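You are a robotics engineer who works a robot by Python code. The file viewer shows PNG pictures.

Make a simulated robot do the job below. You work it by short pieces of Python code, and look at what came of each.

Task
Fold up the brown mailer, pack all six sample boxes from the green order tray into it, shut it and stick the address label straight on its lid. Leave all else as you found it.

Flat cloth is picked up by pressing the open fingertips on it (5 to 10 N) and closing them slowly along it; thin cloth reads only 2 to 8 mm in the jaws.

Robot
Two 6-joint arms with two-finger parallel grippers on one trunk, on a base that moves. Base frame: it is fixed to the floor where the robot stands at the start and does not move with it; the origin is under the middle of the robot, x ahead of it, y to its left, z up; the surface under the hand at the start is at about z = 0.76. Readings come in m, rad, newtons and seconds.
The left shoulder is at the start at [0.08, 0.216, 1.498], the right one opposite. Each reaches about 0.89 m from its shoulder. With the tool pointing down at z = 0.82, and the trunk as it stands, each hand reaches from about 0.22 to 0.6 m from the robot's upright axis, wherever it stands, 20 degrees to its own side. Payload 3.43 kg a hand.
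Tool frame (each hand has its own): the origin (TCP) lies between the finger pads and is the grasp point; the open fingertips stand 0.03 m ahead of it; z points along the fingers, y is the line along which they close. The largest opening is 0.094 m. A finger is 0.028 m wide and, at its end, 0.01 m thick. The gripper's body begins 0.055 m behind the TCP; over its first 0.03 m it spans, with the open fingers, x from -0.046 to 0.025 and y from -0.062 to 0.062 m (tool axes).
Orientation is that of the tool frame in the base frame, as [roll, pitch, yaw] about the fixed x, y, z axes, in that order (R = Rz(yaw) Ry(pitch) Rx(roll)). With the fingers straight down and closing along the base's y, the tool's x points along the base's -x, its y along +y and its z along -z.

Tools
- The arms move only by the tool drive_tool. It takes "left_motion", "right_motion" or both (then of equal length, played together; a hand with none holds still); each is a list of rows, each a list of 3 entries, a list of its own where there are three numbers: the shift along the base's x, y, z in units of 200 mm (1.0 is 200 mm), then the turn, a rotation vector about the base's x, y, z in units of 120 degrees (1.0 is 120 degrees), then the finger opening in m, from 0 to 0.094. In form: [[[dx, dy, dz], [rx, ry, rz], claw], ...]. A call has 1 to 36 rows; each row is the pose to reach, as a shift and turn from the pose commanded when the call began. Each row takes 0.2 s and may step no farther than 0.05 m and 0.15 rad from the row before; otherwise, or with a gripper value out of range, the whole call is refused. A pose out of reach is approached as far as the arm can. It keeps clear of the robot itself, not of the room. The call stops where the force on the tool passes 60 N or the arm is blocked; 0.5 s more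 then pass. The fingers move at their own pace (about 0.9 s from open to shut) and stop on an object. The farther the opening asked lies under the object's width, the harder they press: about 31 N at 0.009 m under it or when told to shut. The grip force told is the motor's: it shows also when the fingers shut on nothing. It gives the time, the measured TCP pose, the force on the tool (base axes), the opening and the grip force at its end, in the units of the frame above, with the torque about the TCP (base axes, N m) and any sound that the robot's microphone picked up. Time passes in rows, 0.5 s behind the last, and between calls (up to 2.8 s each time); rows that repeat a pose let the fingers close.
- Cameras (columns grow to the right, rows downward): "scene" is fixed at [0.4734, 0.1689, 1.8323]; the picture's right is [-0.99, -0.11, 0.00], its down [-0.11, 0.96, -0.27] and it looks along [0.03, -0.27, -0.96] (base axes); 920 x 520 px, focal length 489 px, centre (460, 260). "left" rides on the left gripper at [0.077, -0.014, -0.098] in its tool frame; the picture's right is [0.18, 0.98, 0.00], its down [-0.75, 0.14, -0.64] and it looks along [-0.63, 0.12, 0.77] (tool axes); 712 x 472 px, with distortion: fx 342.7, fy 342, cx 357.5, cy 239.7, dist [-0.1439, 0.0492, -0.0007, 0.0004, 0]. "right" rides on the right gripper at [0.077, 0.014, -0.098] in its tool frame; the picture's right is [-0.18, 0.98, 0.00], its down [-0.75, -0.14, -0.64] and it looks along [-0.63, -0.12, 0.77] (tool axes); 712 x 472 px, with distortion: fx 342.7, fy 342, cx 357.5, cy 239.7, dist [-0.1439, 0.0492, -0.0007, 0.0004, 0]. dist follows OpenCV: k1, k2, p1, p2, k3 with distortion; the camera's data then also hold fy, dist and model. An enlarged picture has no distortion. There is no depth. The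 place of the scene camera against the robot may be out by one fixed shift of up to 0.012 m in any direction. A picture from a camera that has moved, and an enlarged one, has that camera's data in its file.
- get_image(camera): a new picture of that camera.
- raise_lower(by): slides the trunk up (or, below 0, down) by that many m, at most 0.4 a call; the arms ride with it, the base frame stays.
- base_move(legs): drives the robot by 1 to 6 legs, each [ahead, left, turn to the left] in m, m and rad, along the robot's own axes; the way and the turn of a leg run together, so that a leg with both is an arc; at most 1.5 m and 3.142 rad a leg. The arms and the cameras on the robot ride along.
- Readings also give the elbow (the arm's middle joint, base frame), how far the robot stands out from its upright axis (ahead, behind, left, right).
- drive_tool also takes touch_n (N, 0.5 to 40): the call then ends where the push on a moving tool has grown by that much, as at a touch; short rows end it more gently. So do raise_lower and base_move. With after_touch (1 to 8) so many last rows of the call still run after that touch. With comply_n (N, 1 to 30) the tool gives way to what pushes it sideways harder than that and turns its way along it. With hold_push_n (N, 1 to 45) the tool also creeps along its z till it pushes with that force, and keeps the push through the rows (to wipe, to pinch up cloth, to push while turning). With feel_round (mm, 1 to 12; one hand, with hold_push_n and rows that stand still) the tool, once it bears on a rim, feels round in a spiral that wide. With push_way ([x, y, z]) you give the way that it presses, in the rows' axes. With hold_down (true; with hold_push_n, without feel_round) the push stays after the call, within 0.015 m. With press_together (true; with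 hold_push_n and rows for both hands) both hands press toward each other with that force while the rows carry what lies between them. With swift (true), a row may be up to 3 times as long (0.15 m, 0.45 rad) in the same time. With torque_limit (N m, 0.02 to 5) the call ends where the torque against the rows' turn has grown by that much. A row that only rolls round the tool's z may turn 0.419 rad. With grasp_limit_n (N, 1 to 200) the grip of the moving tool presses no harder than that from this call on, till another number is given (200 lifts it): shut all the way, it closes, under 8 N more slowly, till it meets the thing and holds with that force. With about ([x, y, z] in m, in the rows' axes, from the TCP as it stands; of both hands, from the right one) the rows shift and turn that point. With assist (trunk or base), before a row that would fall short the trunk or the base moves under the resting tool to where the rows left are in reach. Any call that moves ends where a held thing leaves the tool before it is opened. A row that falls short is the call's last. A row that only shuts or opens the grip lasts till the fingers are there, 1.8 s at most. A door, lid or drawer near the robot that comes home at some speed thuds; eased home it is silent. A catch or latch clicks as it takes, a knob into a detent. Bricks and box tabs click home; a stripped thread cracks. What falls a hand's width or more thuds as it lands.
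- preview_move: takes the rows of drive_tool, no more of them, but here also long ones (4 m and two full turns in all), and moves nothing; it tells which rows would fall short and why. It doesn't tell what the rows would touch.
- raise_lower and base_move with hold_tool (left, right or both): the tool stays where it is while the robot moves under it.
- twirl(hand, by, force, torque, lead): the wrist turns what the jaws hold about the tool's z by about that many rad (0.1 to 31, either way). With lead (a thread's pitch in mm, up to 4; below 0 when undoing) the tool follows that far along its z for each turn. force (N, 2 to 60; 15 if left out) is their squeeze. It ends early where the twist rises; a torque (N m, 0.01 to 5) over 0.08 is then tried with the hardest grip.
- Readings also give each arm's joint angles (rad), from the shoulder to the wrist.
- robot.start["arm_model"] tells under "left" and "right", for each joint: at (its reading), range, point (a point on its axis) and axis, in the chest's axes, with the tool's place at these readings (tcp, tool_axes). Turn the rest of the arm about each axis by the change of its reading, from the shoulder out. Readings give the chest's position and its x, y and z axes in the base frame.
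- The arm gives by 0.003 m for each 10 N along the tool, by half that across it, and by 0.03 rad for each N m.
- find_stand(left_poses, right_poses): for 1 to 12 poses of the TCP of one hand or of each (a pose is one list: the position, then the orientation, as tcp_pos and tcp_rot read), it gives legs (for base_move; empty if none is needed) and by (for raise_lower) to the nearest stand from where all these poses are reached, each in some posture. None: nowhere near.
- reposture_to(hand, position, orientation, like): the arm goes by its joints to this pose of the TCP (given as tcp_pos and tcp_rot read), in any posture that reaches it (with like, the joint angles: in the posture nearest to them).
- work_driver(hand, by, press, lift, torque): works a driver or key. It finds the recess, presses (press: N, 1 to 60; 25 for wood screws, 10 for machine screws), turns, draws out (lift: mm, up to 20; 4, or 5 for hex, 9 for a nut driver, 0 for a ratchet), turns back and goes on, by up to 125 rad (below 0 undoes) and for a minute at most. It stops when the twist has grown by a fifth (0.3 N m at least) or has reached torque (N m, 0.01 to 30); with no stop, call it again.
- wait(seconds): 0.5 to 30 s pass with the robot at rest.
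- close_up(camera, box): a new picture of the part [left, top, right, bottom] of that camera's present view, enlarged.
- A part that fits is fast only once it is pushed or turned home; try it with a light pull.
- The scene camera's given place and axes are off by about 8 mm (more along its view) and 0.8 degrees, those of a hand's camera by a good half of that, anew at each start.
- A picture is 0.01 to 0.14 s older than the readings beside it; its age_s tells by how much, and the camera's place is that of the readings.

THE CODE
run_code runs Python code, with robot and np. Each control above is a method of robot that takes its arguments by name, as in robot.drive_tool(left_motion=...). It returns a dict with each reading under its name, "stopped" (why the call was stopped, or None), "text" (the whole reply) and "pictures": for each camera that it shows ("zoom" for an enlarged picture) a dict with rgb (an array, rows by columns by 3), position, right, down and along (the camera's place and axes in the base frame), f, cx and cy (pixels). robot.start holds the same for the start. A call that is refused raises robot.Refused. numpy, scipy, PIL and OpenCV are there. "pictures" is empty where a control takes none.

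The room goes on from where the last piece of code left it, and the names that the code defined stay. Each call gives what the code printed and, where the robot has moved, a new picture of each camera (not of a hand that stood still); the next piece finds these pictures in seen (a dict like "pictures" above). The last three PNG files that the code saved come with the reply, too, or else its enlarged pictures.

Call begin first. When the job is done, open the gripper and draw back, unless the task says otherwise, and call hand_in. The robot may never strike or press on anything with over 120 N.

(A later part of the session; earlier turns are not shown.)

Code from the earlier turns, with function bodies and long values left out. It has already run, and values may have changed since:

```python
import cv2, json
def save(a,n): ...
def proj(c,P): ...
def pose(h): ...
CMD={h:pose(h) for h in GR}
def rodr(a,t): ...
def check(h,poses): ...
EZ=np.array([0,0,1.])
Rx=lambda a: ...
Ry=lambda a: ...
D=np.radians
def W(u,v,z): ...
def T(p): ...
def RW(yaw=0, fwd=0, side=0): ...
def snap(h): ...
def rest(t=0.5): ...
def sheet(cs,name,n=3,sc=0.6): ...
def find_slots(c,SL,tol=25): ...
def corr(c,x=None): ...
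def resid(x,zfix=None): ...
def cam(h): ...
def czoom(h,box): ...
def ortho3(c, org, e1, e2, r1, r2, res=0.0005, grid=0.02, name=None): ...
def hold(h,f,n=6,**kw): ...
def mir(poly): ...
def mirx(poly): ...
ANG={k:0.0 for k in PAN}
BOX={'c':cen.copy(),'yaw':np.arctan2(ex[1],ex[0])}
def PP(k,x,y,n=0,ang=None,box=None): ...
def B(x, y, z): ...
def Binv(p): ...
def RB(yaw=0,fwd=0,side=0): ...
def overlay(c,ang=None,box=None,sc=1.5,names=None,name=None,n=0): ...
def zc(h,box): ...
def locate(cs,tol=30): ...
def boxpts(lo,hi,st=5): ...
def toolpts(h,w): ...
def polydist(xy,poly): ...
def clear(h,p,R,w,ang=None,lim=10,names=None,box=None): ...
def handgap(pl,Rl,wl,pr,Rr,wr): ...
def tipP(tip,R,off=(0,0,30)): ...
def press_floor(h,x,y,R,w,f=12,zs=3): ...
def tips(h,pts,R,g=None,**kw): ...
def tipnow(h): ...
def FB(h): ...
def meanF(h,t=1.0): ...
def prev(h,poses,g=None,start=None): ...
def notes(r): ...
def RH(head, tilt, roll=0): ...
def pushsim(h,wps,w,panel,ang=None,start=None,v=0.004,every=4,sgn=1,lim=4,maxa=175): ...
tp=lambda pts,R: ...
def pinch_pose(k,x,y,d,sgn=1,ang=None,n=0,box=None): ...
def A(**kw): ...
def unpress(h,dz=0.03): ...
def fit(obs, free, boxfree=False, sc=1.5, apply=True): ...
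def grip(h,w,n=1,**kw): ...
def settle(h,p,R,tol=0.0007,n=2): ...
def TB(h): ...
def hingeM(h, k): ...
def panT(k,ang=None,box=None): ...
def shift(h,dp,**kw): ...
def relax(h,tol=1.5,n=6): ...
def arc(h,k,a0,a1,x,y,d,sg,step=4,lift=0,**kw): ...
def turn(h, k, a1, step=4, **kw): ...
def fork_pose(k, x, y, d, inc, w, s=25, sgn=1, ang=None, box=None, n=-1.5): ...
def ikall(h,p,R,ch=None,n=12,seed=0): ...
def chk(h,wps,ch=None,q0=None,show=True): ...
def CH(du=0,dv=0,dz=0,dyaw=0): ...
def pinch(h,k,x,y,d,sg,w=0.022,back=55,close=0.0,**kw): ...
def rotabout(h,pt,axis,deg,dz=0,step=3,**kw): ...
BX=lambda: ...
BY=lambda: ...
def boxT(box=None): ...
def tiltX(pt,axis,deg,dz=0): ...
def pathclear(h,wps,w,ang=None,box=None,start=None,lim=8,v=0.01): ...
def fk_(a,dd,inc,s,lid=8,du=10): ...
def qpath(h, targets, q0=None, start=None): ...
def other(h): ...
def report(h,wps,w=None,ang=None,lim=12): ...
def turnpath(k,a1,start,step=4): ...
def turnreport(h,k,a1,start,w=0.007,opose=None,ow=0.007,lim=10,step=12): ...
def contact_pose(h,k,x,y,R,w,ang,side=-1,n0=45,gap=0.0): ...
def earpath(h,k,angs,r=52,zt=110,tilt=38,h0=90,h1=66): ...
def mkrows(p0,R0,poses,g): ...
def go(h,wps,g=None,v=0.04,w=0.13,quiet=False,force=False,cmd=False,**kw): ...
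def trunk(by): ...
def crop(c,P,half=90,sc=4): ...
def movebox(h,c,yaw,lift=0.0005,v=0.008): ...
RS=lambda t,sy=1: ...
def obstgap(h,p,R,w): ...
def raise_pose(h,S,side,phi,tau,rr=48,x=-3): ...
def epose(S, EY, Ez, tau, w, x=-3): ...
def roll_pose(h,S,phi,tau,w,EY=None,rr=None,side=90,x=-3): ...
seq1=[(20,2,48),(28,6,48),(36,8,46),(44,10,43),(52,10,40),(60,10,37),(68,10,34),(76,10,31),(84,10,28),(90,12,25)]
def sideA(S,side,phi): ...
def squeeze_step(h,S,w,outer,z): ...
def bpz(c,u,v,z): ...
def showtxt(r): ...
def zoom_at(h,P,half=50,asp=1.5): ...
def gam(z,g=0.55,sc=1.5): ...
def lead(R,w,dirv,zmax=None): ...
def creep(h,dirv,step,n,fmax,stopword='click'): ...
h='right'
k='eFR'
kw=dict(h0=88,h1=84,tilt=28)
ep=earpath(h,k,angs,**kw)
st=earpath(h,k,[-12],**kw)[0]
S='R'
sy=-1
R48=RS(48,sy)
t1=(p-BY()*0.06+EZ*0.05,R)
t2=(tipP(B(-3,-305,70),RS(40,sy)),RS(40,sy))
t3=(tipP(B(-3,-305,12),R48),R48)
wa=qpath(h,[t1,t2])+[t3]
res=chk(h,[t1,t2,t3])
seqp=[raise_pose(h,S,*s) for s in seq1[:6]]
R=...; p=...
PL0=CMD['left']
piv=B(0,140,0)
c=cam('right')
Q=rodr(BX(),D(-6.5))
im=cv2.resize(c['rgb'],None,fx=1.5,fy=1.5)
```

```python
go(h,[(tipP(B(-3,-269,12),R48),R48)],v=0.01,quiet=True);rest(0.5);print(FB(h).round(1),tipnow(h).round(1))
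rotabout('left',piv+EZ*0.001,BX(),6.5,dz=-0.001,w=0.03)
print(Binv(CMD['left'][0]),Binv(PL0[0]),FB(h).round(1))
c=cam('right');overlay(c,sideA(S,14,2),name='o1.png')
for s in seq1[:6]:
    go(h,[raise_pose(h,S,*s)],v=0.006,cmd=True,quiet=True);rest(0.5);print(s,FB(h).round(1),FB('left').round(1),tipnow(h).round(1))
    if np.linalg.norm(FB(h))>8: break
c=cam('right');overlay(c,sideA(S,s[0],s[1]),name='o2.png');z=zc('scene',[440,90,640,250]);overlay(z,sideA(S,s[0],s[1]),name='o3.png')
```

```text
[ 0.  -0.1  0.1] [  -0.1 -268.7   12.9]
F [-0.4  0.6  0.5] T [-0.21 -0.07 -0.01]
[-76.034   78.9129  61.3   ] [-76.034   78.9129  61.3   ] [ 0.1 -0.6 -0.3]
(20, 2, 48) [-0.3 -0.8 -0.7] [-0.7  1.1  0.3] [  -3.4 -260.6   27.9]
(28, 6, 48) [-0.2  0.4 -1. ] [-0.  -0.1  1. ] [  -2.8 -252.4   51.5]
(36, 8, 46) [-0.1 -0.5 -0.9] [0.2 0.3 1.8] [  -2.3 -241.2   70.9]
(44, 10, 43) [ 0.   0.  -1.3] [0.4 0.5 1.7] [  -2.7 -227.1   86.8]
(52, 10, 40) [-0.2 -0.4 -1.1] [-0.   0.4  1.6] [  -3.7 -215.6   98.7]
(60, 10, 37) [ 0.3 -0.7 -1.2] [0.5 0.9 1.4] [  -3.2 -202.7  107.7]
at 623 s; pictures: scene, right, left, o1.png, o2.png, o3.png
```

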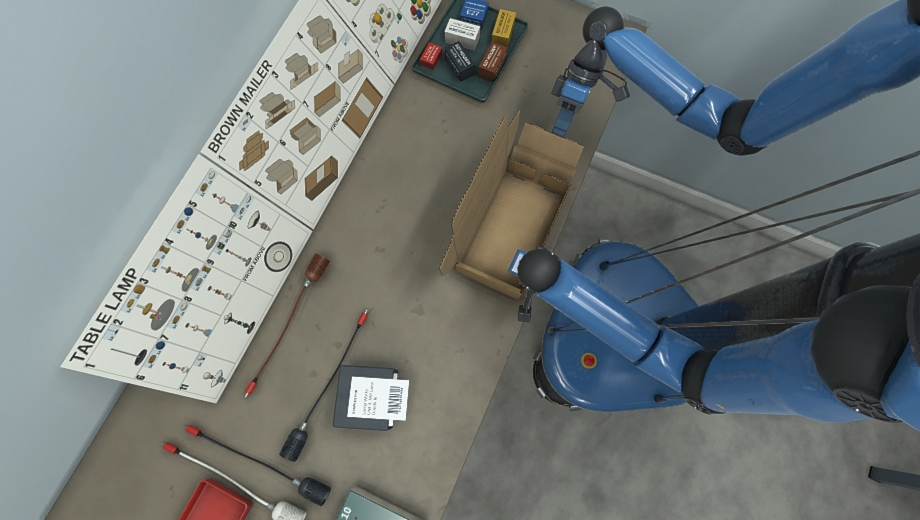

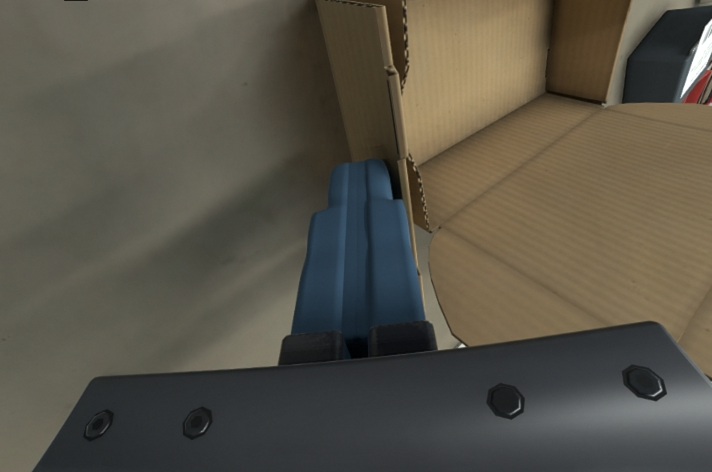

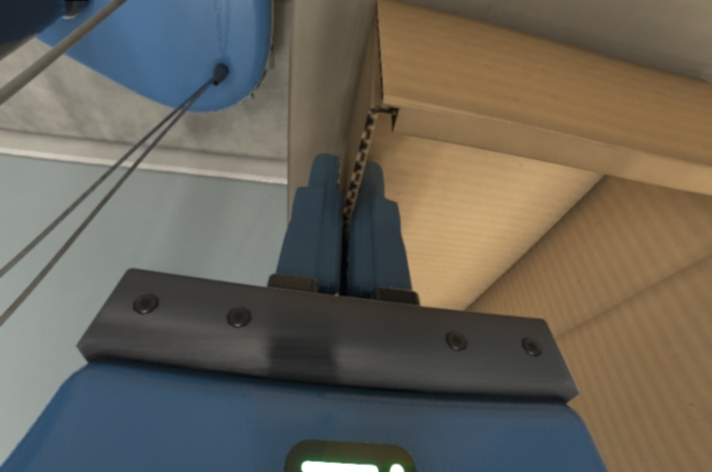

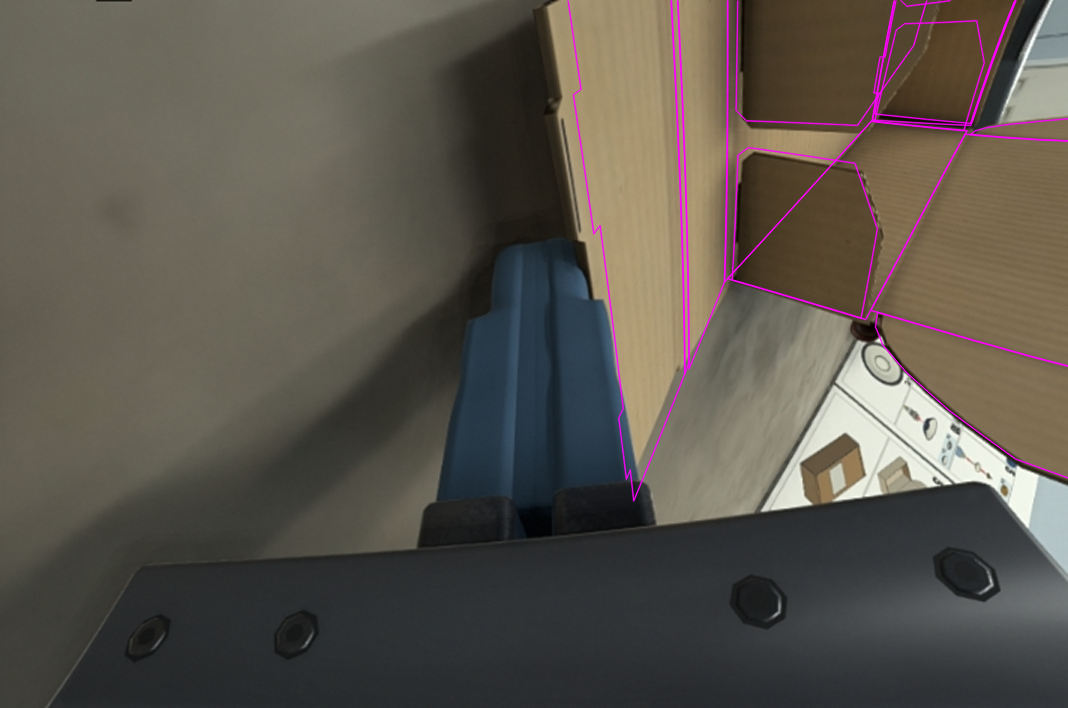

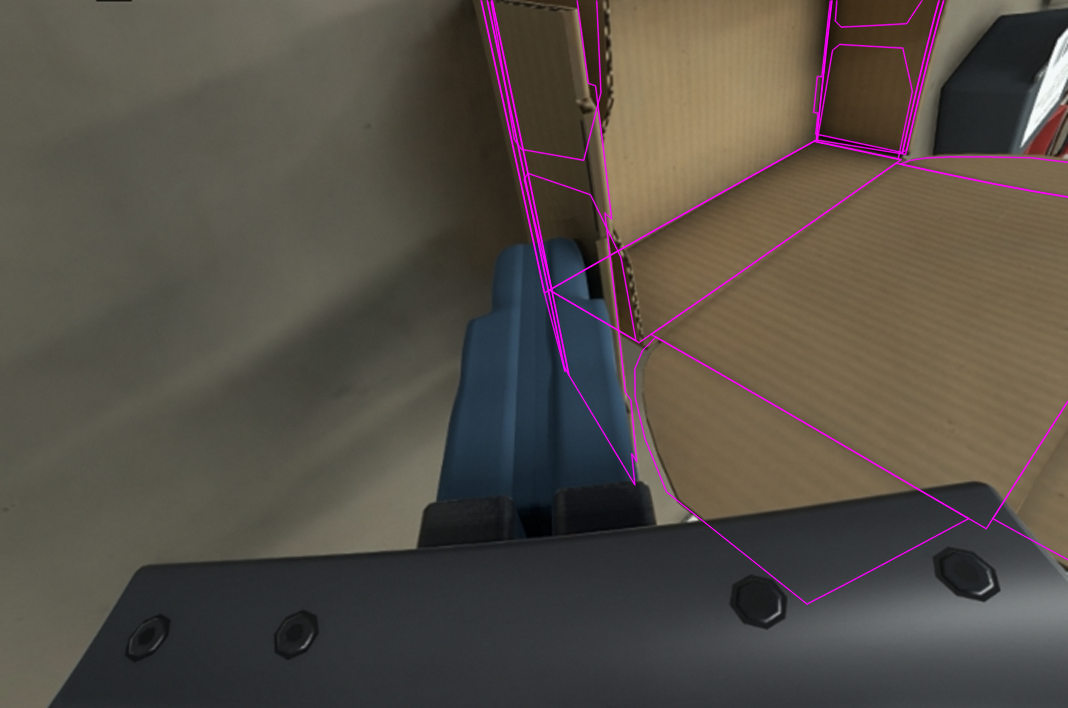

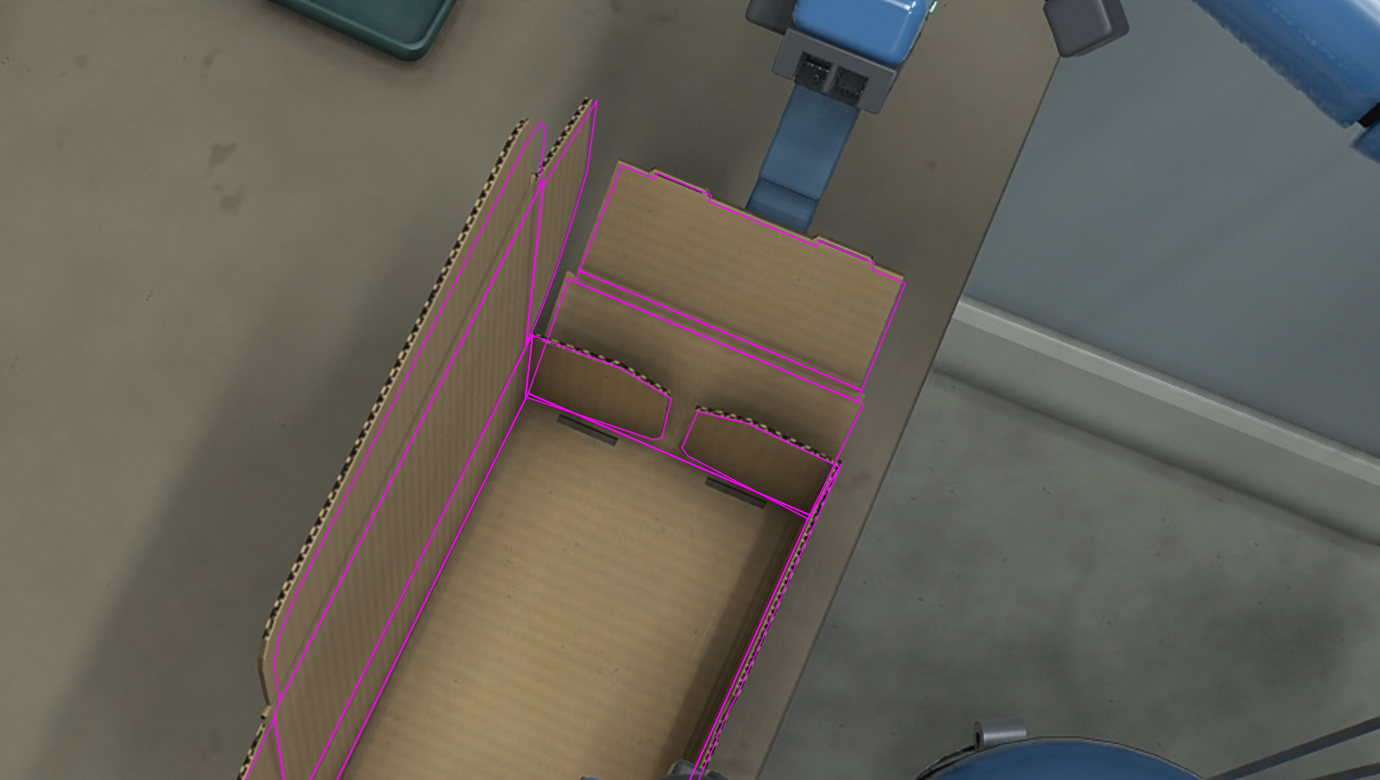

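```python
w=0.044
RSEQ=[dict(side=60,phi=10,tau=37,rr=48),dict(side=68,phi=10,tau=34,rr=48),dict(side=76,phi=10,tau=31,rr=48),dict(side=84,phi=10,tau=28,rr=48),dict(side=90,phi=10,tau=25,rr=48),
 dict(phi=20,tau=25,rr=48),dict(phi=30,tau=24,rr=47),dict(phi=40,tau=23,rr=46),dict(phi=50,tau=22,rr=44),dict(phi=60,tau=22,rr=39),dict(phi=70,tau=21,rr=34),
 dict(phi=80,tau=20,EY=102.7),dict(phi=90,tau=20,EY=102),dict(phi=100,tau=17,EY=101),dict(phi=110,tau=13,EY=100.1),dict(phi=120,tau=8,EY=99.2),dict(phi=130,tau=3,EY=98.6),dict(phi=140,tau=0,EY=98.5)]
RP=[roll_pose(h,S,w=w,**d) for d in RSEQ]
for d,(p,R) in zip(RSEQ,RP):
    print(d,Binv(p+R[:,2]*0.03).round(1),clear(h,p,R,w,sideA(S,d.get('side',90),d['phi']),lim=8),round(handgap(*pose('left'),0.007,p,R,w)))
chk(h,RP[::2]+RP[-1:]);print(prev(h,RP))
```

```text
{'side': 60, 'phi': 10, 'tau': 37, 'rr': 48} [  -3.  -219.4   95. ] {'f+/inR': 0.0} 246
{'side': 68, 'phi': 10, 'tau': 34, 'rr': 48} [  -3.  -204.4  103.8] {'f+/inR': -0.0} 230
{'side': 76, 'phi': 10, 'tau': 31, 'rr': 48} [  -3.  -188.2  110.3] {'f+/inR': -0.0} 213
{'side': 84, 'phi': 10, 'tau': 28, 'rr': 48} [  -3.  -171.3  114.4] {'f+/inR': 0.0} 196
{'side': 90, 'phi': 10, 'tau': 25, 'rr': 48} [  -3.  -158.6  116.1] {'f+/inR': -0.0} 182
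{'phi': 20, 'tau': 25, 'rr': 48} [  -3.  -148.   114.9] {'f+/inR': 0.0} 172
{'phi': 30, 'tau': 24, 'rr': 47} [  -3.  -138.5  111.3] {'f+/inR': -0.0} 162
{'phi': 40, 'tau': 23, 'rr': 46} [  -3.  -129.9  105.8] {'f+/inR': 0.0} 154
{'phi': 50, 'tau': 22, 'rr': 44} [  -3.  -123.4   98.2] {'f+/inR': -0.0} 148
{'phi': 60, 'tau': 22, 'rr': 39} [  -3.  -121.1   87.7] {'f+/inR': -0.0} 148
{'phi': 70, 'tau': 21, 'rr': 34} [  -3.  -121.6   78.2] {'f+/inR': -0.0, 'f-/sideR': 2.3, 'f-/stripR': 2.9} 150
{'phi': 80, 'tau': 20, 'EY': 102.7} [  -3.  -123.4   71.3] {'f+/inR': 0.0, 'f-/eFR': 6.7, 'f-/sideR': 4.0, 'f-/stripR': 7.2} 153
{'phi': 90, 'tau': 20, 'EY': 102} [  -3.  -122.7   65.1] {'f+/inR': -0.0, 'f-/eBR': 3.2, 'f-/eFR': 2.7, 'f-/sideR': 3.3} 153
{'phi': 100, 'tau': 17, 'EY': 101} [  -3.  -122.    59.8] {'f+/inR': -0.0, 'f-/eBR': 1.7, 'f-/eFR': 1.8, 'f-/sideR': 3.1} 151
{'phi': 110, 'tau': 13, 'EY': 100.1} [  -3.  -121.5   54.7] {'f+/inR': 0.0, 'f-/eBR': 1.7, 'f-/eFR': 1.7, 'f-/sideR': 3.0} 145
{'phi': 120, 'tau': 8, 'EY': 99.2} [  -3.  -121.    49.5] {'f+/inR': -0.0, 'f-/eBR': 1.5, 'f-/eFR': 1.5, 'f-/sideR': 2.8, 'f-/stripR': 7.2} 135
{'phi': 130, 'tau': 3, 'EY': 98.6} [  -3.  -120.6   42.7] {'f+/inR': -0.0, 'f-/eBR': 1.2, 'f-/eFR': 1.3, 'f-/sideR': 2.5, 'f-/stripR': 5.5} 127
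{'phi': 140, 'tau': 0, 'EY': 98.5} [  -3.  -120.5   32.5] {'f+/inR': -0.0, 'f-/eBR': 1.2, 'f-/eFR': 1.2, 'f-/sideR': 2.5, 'f-/stripR': 4.0} 122
    0.0 0.18 [ 0.31  0.06  0.    1.6   0.64 -1.83 -0.19]
    0.0 0.19 [ 0.18  0.03  0.    1.73  0.55 -1.82 -0.04]
    0.0 0.2 [ 0.04  0.02  0.    1.8   0.45 -1.81  0.08]
    0.0 0.24 [-0.03  0.02  0.    1.79  0.43 -1.77  0.13]
    0.0 0.28 [-0.09  0.02  0.    1.75  0.39 -1.72  0.17]
    0.0 0.34 [-0.1   0.02  0.    1.7   0.37 -1.67  0.16]
    0.0 0.37 [-0.11  0.02  0.    1.66  0.35 -1.63  0.15]
    0.0 0.38 [-0.19  0.03  0.    1.64  0.22 -1.63  0.22]
    0.0 0.37 [-0.3   0.06  0.    1.59  0.05 -1.63  0.31]
    0.0 0.39 [-0.33  0.08  0.    1.54  0.   -1.62  0.34]
every row is in reach
at 623 s; pictures: scene
```

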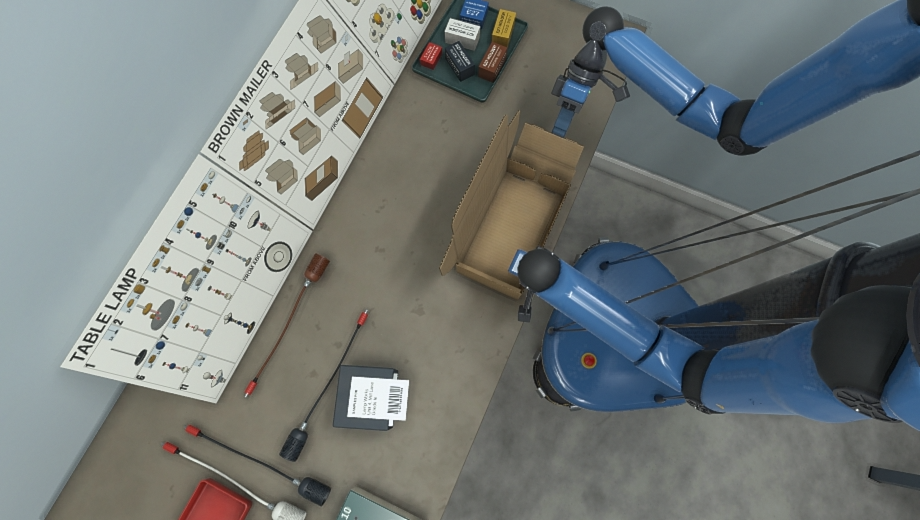

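```python
def runR(i0,i1,fm=9):
    for i in range(i0,i1):
        go(h,[RP[i]],g=w,v=0.005,cmd=True,quiet=True);r=rest(0.5);notes(r);print(RSEQ[i],FB(h).round(1),FB('left').round(1),tipnow(h).round(1))
        if np.linalg.norm(FB(h))>fm: print('high');break
    d=RSEQ[i];a=sideA(S,d.get('side',90),d['phi'])
    c=cam('right');overlay(c,a,name='o2.png');z=zc('scene',[440,90,640,250]);overlay(z,a,name='o3.png')
runR(0,9)
```

```text
{'side': 60, 'phi': 10, 'tau': 37, 'rr': 48} [-0.4 -0.2 -0.6] [0.1 0.4 0.8] [  -1.7 -218.6   96.2]
{'side': 68, 'phi': 10, 'tau': 34, 'rr': 48} [ 0.2 -0.4 -0.7] [0.2 0.7 1. ] [  -3.5 -205.9  103.3]
{'side': 76, 'phi': 10, 'tau': 31, 'rr': 48} [-0.3 -0.5 -0.6] [-0.1  0.7  0.9] [  -1.5 -188.9  111. ]
{'side': 84, 'phi': 10, 'tau': 28, 'rr': 48} [-0.3 -0.9 -0.6] [-0.2  0.6  0.4] [  -1.9 -171.1  115.4]
{'side': 90, 'phi': 10, 'tau': 25, 'rr': 48} [ 0.1 -0.8 -0.1] [0.2 0.3 0.8] [  -2.9 -159.9  116.1]
{'phi': 20, 'tau': 25, 'rr': 48} [-0.2 -1.6 -0.3] [-0.3  1.5  0.6] [  -1.9 -148.2  114.7]
{'phi': 30, 'tau': 24, 'rr': 47} [ 0.1 -1.9 -0.3] [-0.3  2.   1.4] [  -1.9 -137.8  110.7]
{'phi': 40, 'tau': 23, 'rr': 46} [-0.1 -0.6  1.6] [0.1 1.5 0.3] [  -2.3 -128.9  106.4]
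{'phi': 50, 'tau': 22, 'rr': 44} [-0.1 -0.2  2.5] [-0.2  1.   0. ] [  -2.6 -123.7   99.4]
at 637 s; pictures: scene, right, o2.png, o3.png
```

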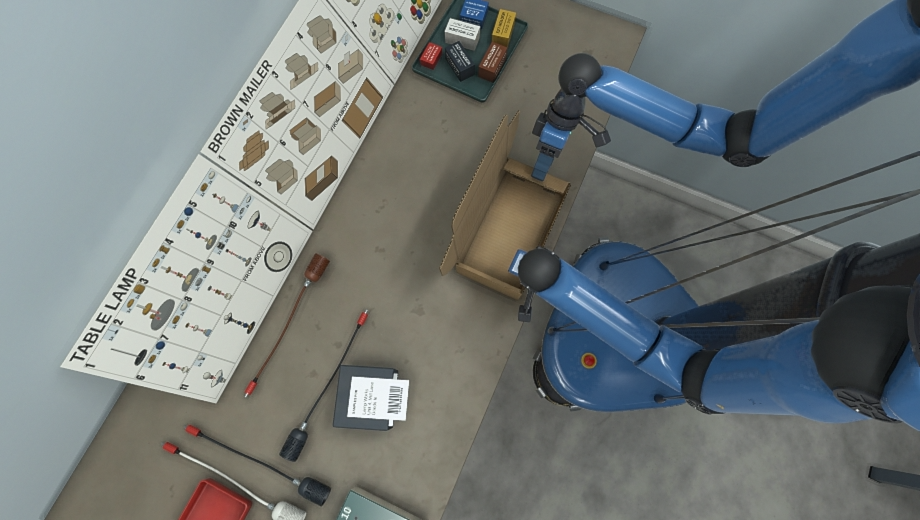

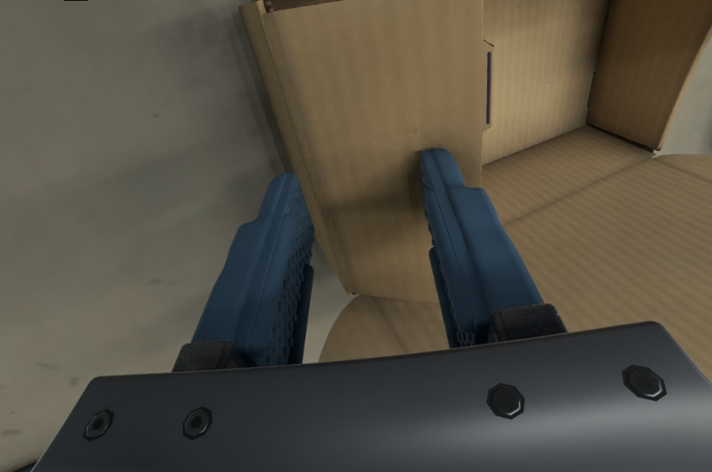

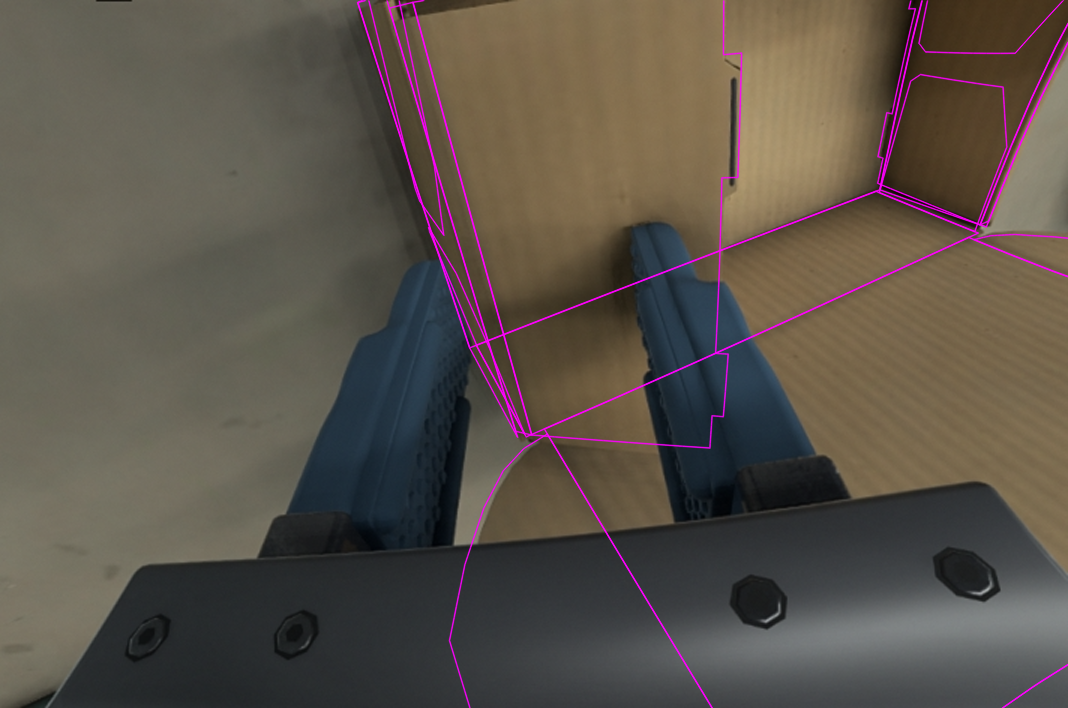

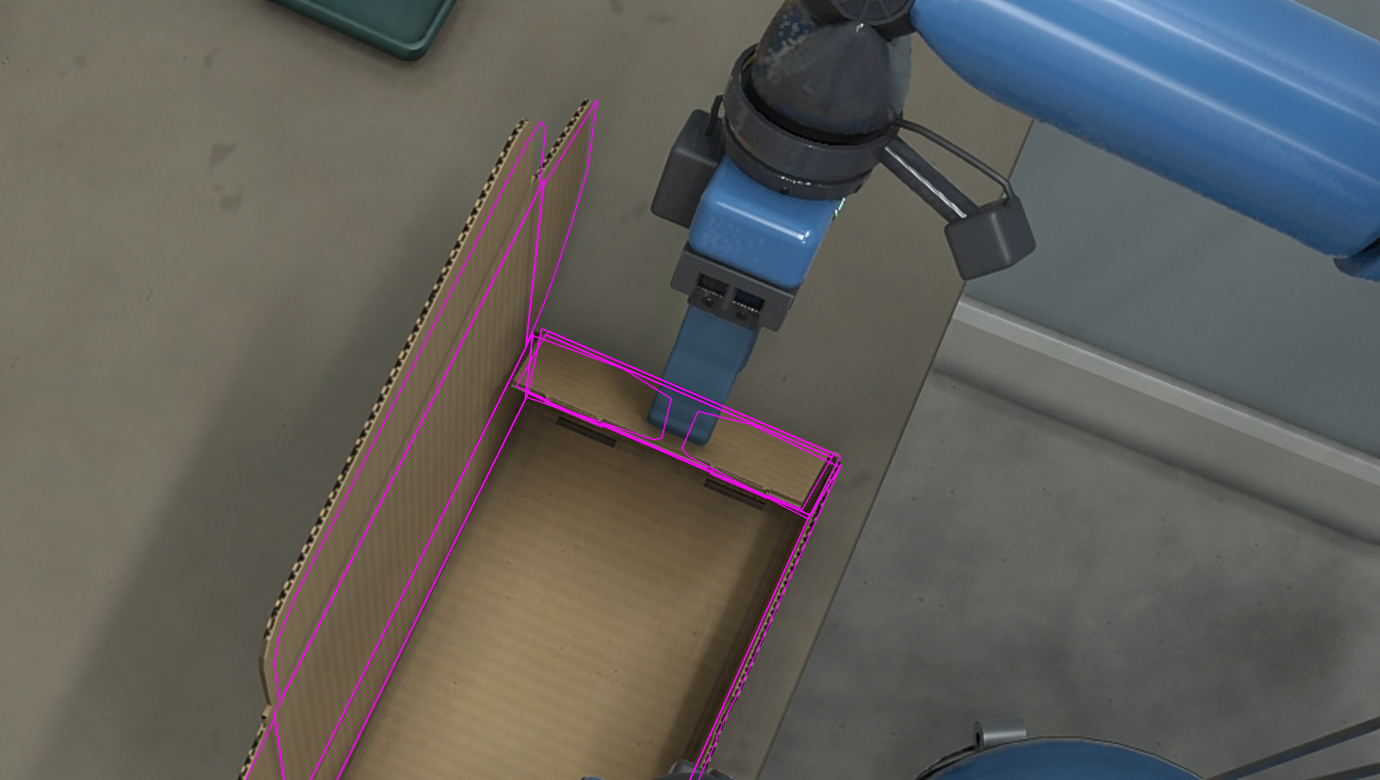

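```python
runR(9,14)
```

```text
{'phi': 60, 'tau': 22, 'rr': 39} [-0.3  0.4  2.9] [-0.7  0.7  0. ] [  -3.1 -121.3   88.8]
{'phi': 70, 'tau': 21, 'rr': 34} [-0.3  0.5  3.3] [0.4 0.8 0.2] [  -2.5 -120.5   79.8]
{'phi': 80, 'tau': 20, 'EY': 102.7} [-1.4  1.1  3.1] [0.6 0.8 0. ] [  -3.3 -122.4   72.2]
{'phi': 90, 'tau': 20, 'EY': 102} [-0.   1.1  2.5] [-0.1  0.2  0.5] [  -3.  -122.6   66.9]
{'phi': 100, 'tau': 17, 'EY': 101} [-0.9  1.   2.7] [-0.  -0.   0.3] [  -4.4 -120.9   61.7]
at 644 s; pictures: scene, right, o2.png, o3.png
```

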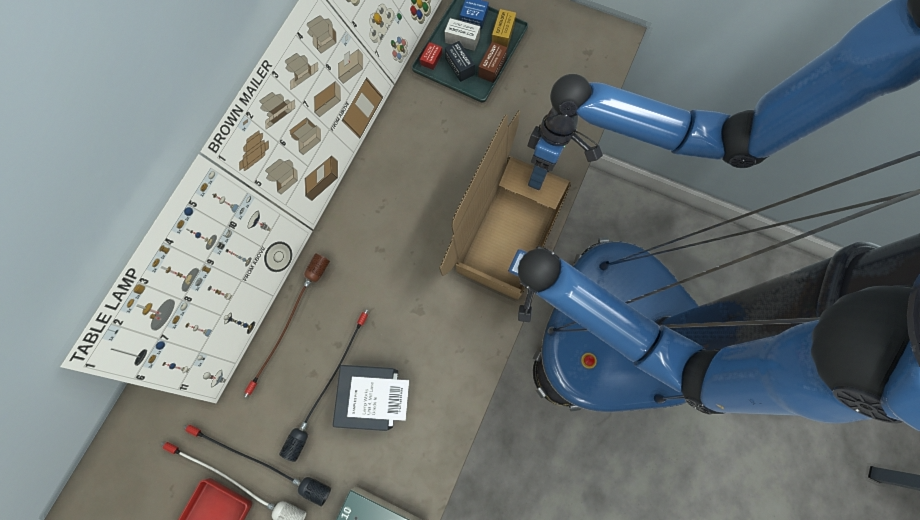

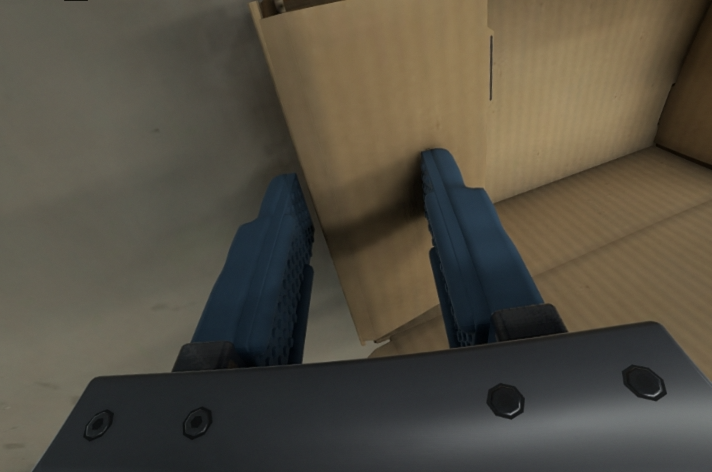

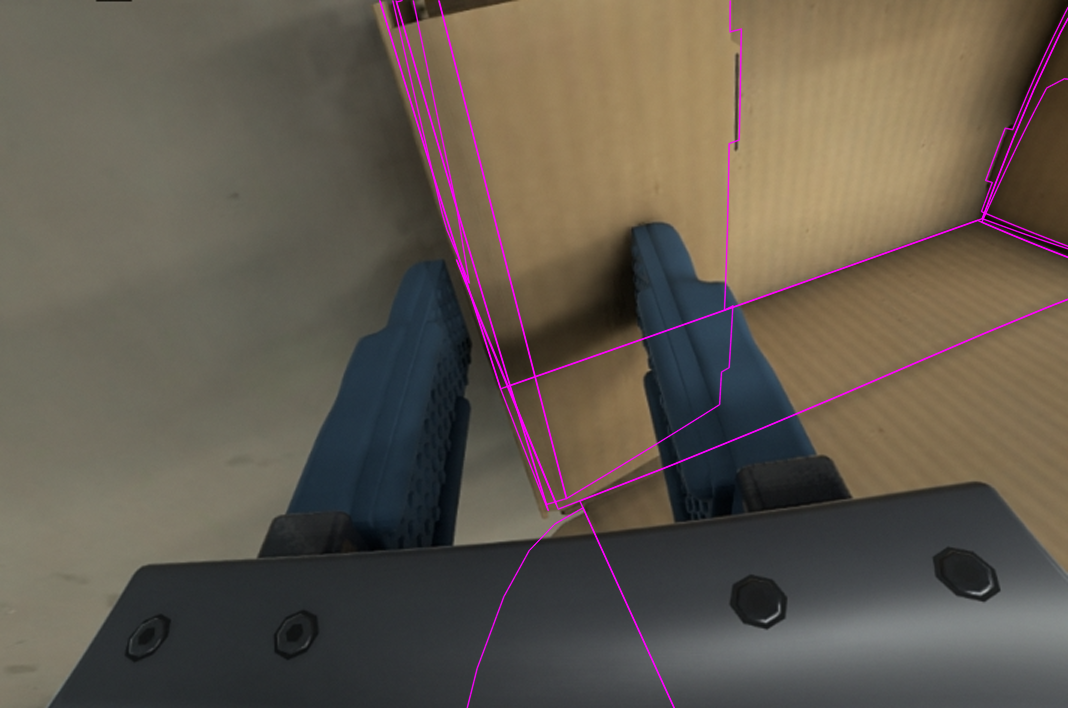

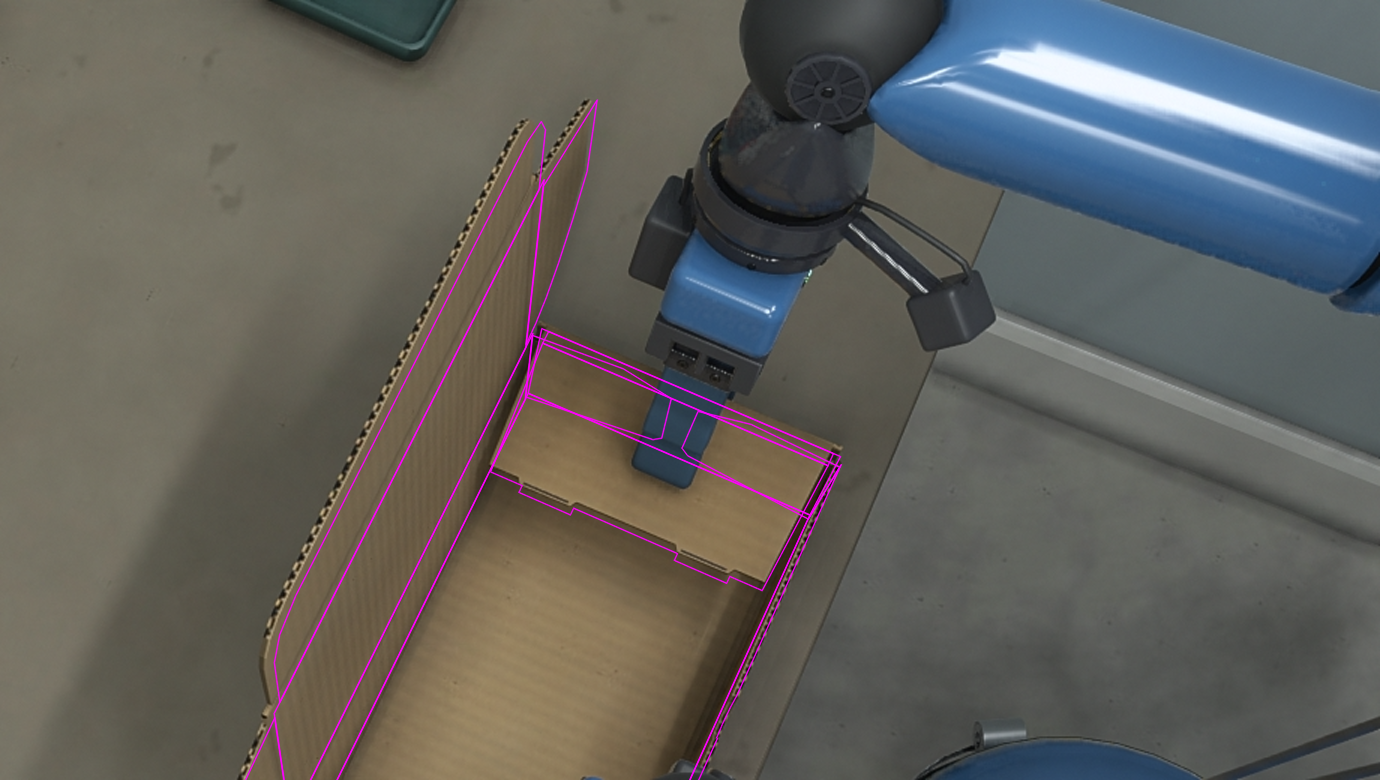

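```python
runR(14,18)
```

```text
{'phi': 110, 'tau': 13, 'EY': 100.1} [-0.5  0.6  1.9] [ 0.   0.3 -0. ] [  -2.5 -120.7   55.4]
{'phi': 120, 'tau': 8, 'EY': 99.2} [-0.5  0.1  2. ] [-0.2  0.2  0.1] [  -1.6 -120.4   51. ]
{'phi': 130, 'tau': 3, 'EY': 98.6} [0.2 0.7 2.2] [ 0.  -0.   0.5] [  -2.9 -119.3   44.3]
{'phi': 140, 'tau': 0, 'EY': 98.5} [-0.3  1.5  1.3] [ 0.  -0.5  0.7] [  -3.  -119.2   33.6]
at 649 s; pictures: scene, right, o2.png, o3.png
```

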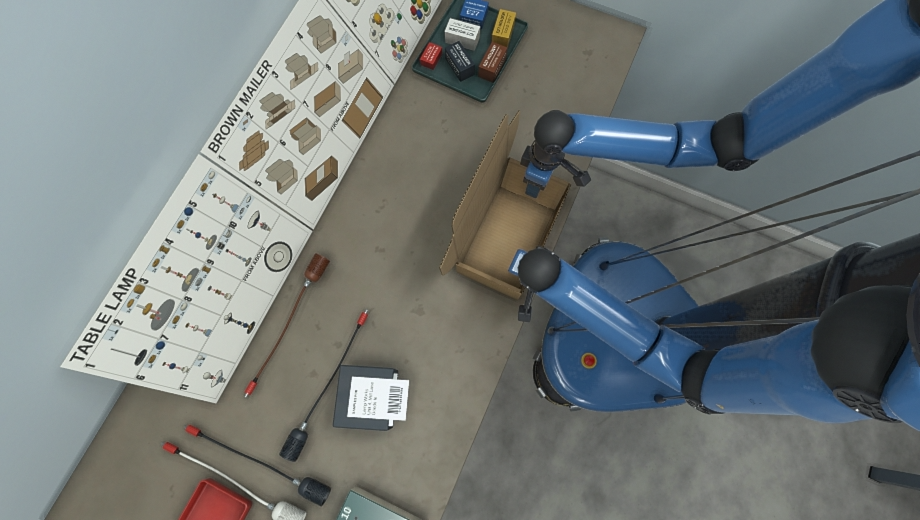

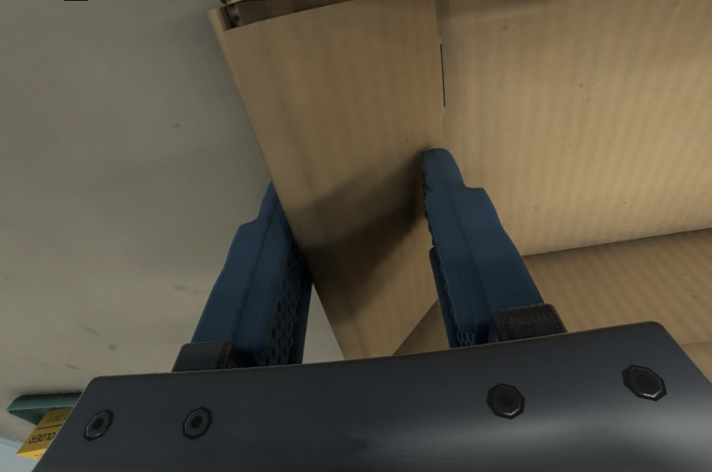

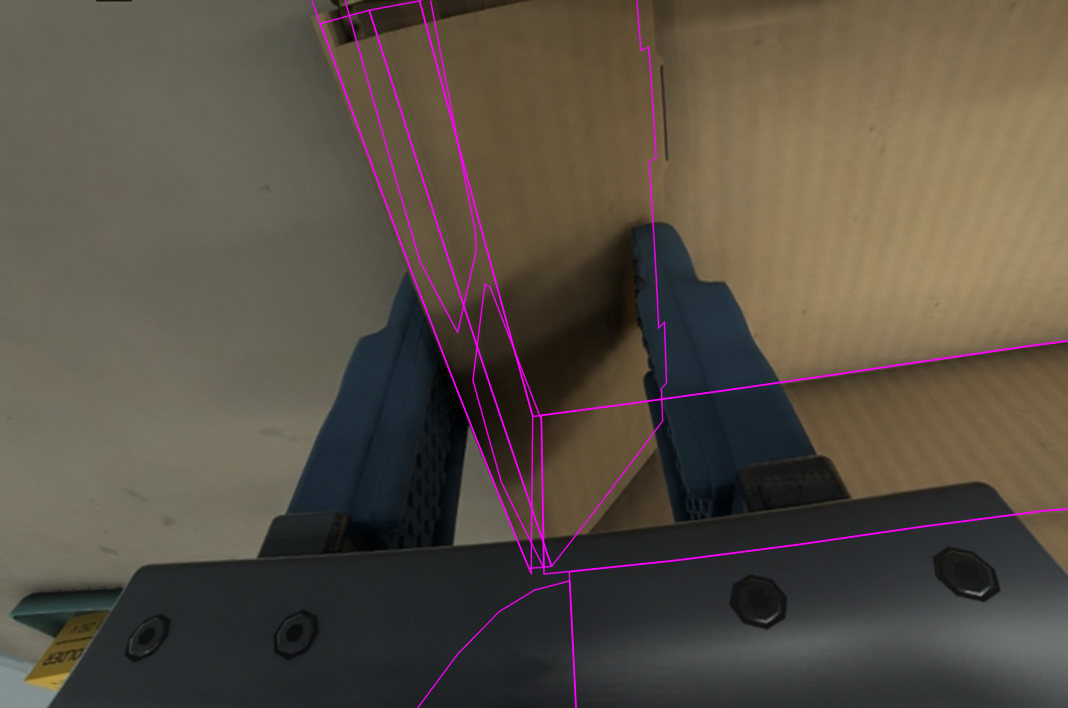

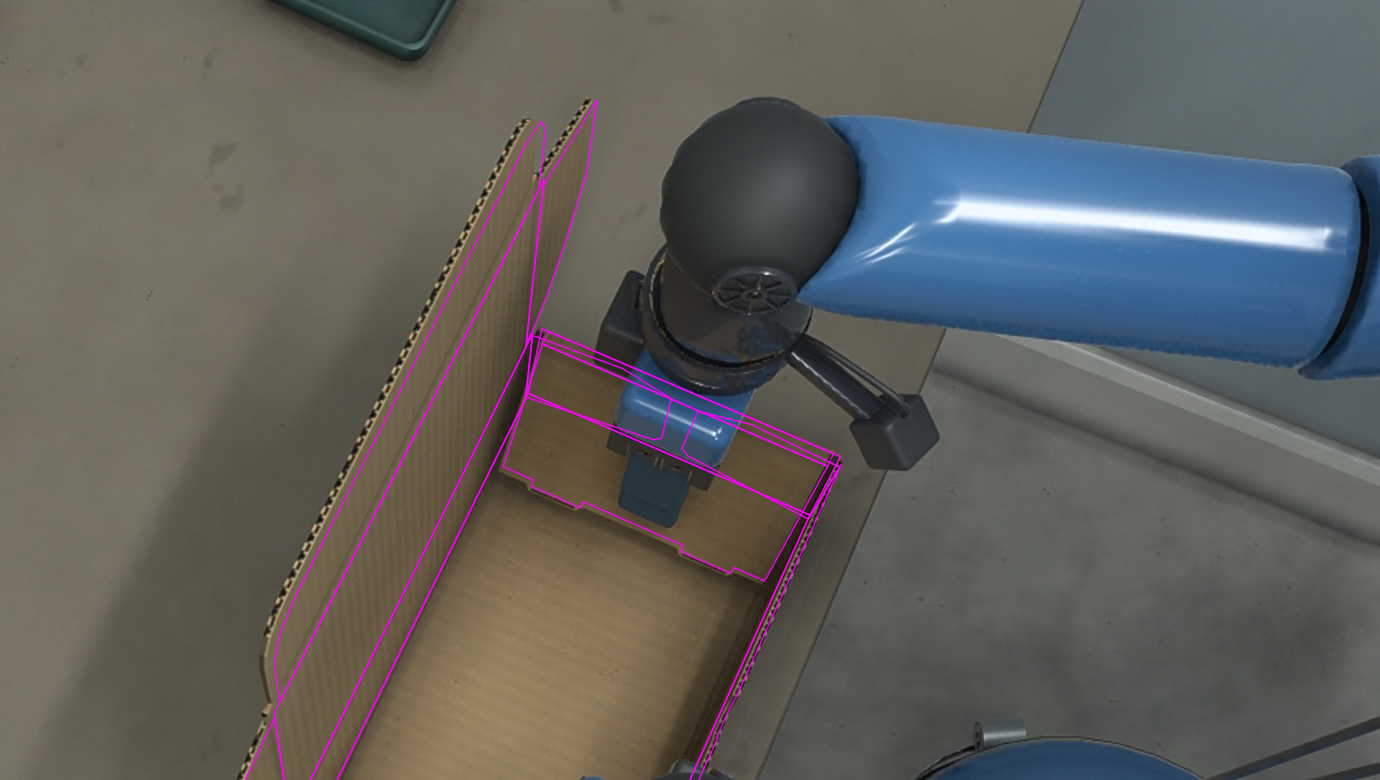

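```python
for ww,zz in [(0.037,32),(0.031,30),(0.026,28),(0.021,26),(0.017,24)]:
    squeeze_step(h,S,ww,142,zz)
    if np.linalg.norm(FB(h))>14: break
a=sideA(S,90,168)
c=cam('right');overlay(c,a,name='o2.png');z=zc('scene',[480,140,600,230]);overlay(z,a,name='o3.png')
```

```text
0.037 meas 0.0373 gf 1.4 [-0.8  1.4  0.7] [  -2.7 -121.5   32.3] [ 0.7 -1.8  0.5]
0.031 meas 0.0318 gf 2.4 [0.2 1.4 0.2] [  -3.2 -124.9   31.1] [-0.1 -1.4  1. ]
0.026 meas 0.0265 gf 0.5 [0.6 1.9 0.5] [  -3.5 -128.7   28.7] [ 0.1 -2.3  0.5]
0.021 meas 0.0243 gf 10.2 [-1.4  3.7  5. ] [  -2.1 -129.    28.3] [ 0.5 -3.3  0.5]
0.017 meas 0.0226 gf 19.0 [-2.1  5.6  9.4] [  -3.6 -129.7   28.5] [ 1.  -4.1 -0.2]
at 659 s; pictures: scene, right, o2.png, o3.png
```

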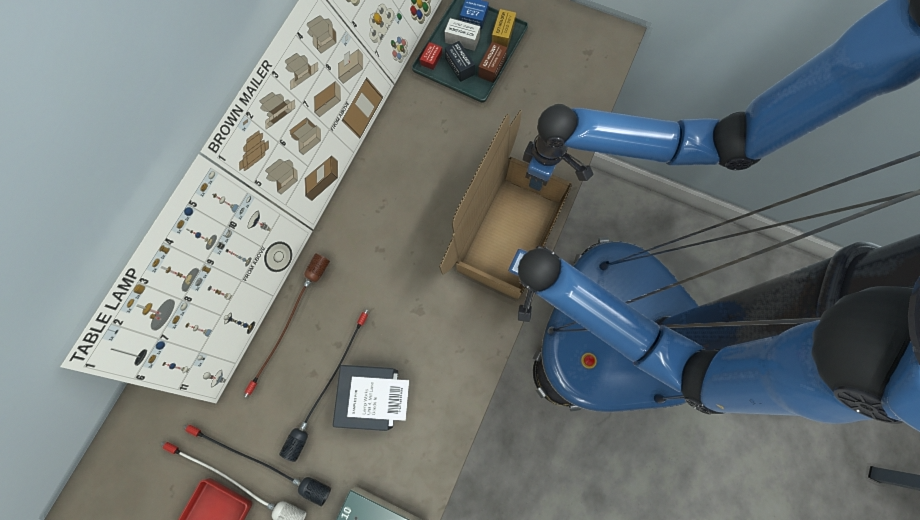

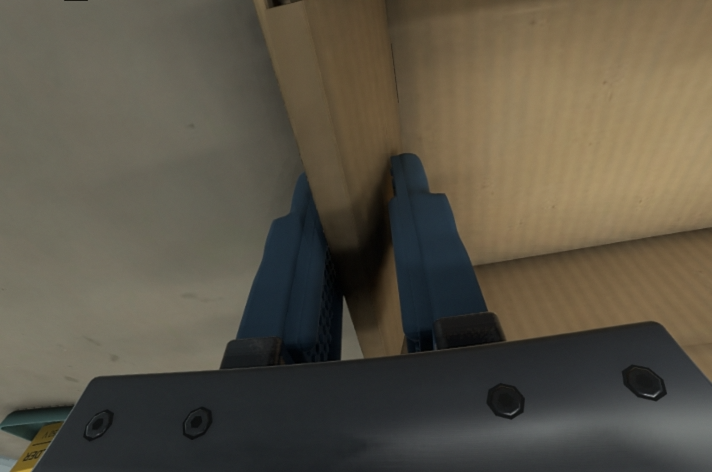

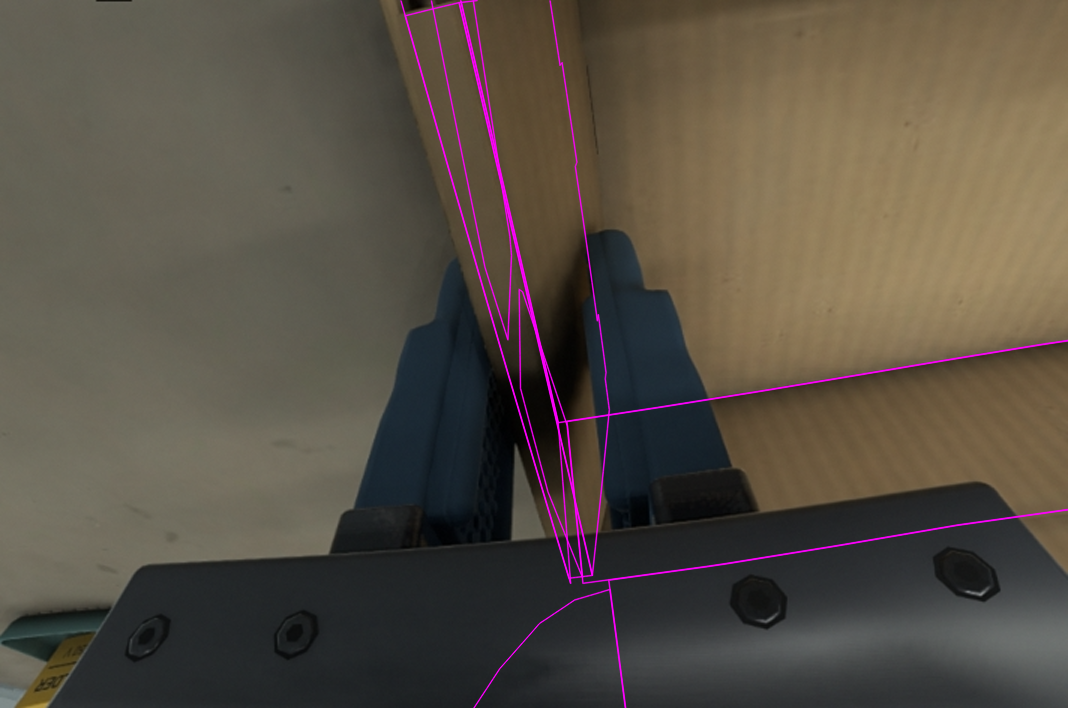

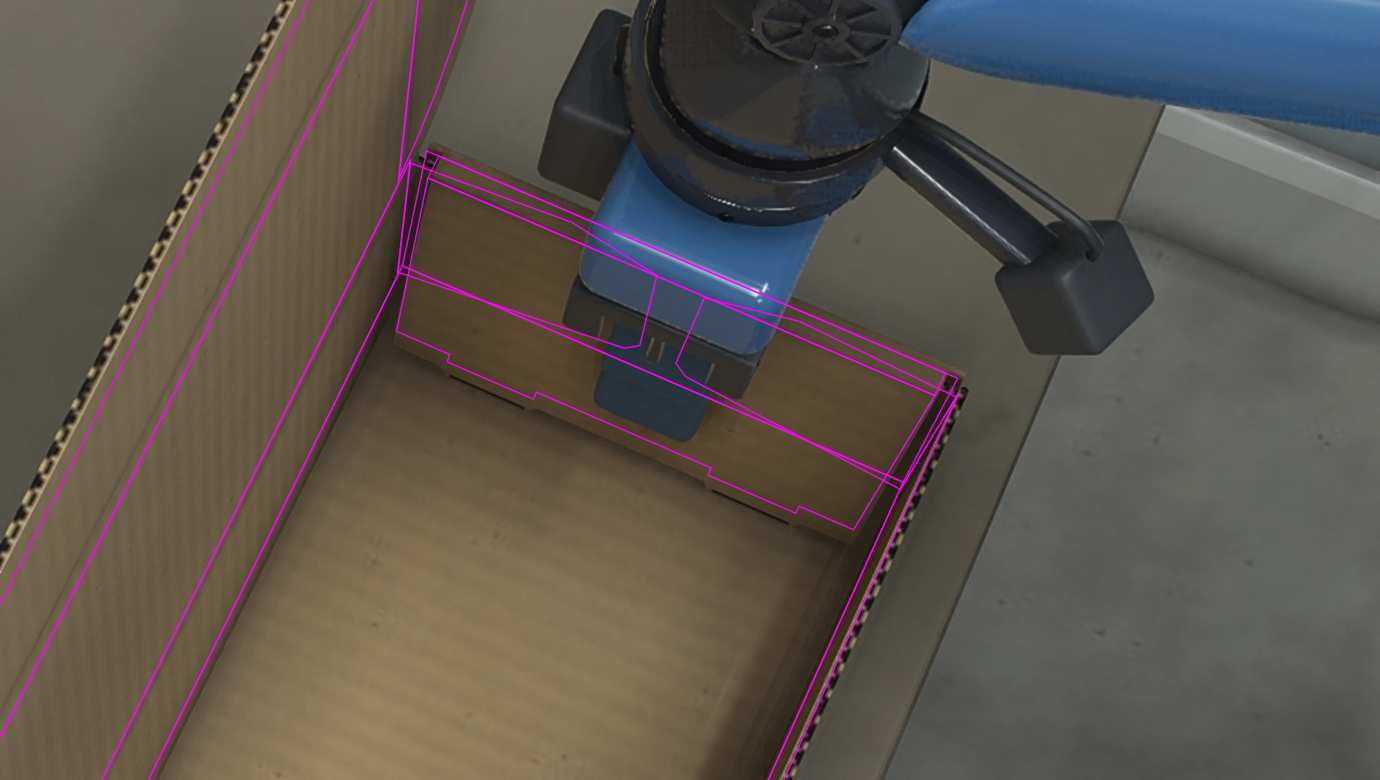

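```python
R0_=RS(0)
go(h,[(tipP(B(-3,-132,29.5),R0_),R0_)],v=0.002,cmd=True,quiet=True);r=rest(0.6);notes(r);print(r['right_gripper_width'],FB(h).round(1),tipnow(h).round(1),FB('left').round(1))
r=grip(h,0.0);r=rest(0.8);notes(r);print(r['right_gripper_width'],r['right_grasp_force'],FB(h).round(1),tipnow(h).round(1),FB('left').round(1))
a=sideA(S,90,172)
c=cam('right');overlay(c,a,name='o2.png');z=zc('scene',[480,140,600,230]);overlay(z,a,name='o3.png')
```

```text
0.022 [-0.4  3.7  1.2] [  -2.6 -128.1   29.5] [ 0.3 -3.1  0.9]
0.0203 25.4 [-0.2  3.   2.7] [  -3.  -128.2   30. ] [ 0.2 -2.2  1.2]
at 662 s; pictures: scene, o2.png, o3.png
```

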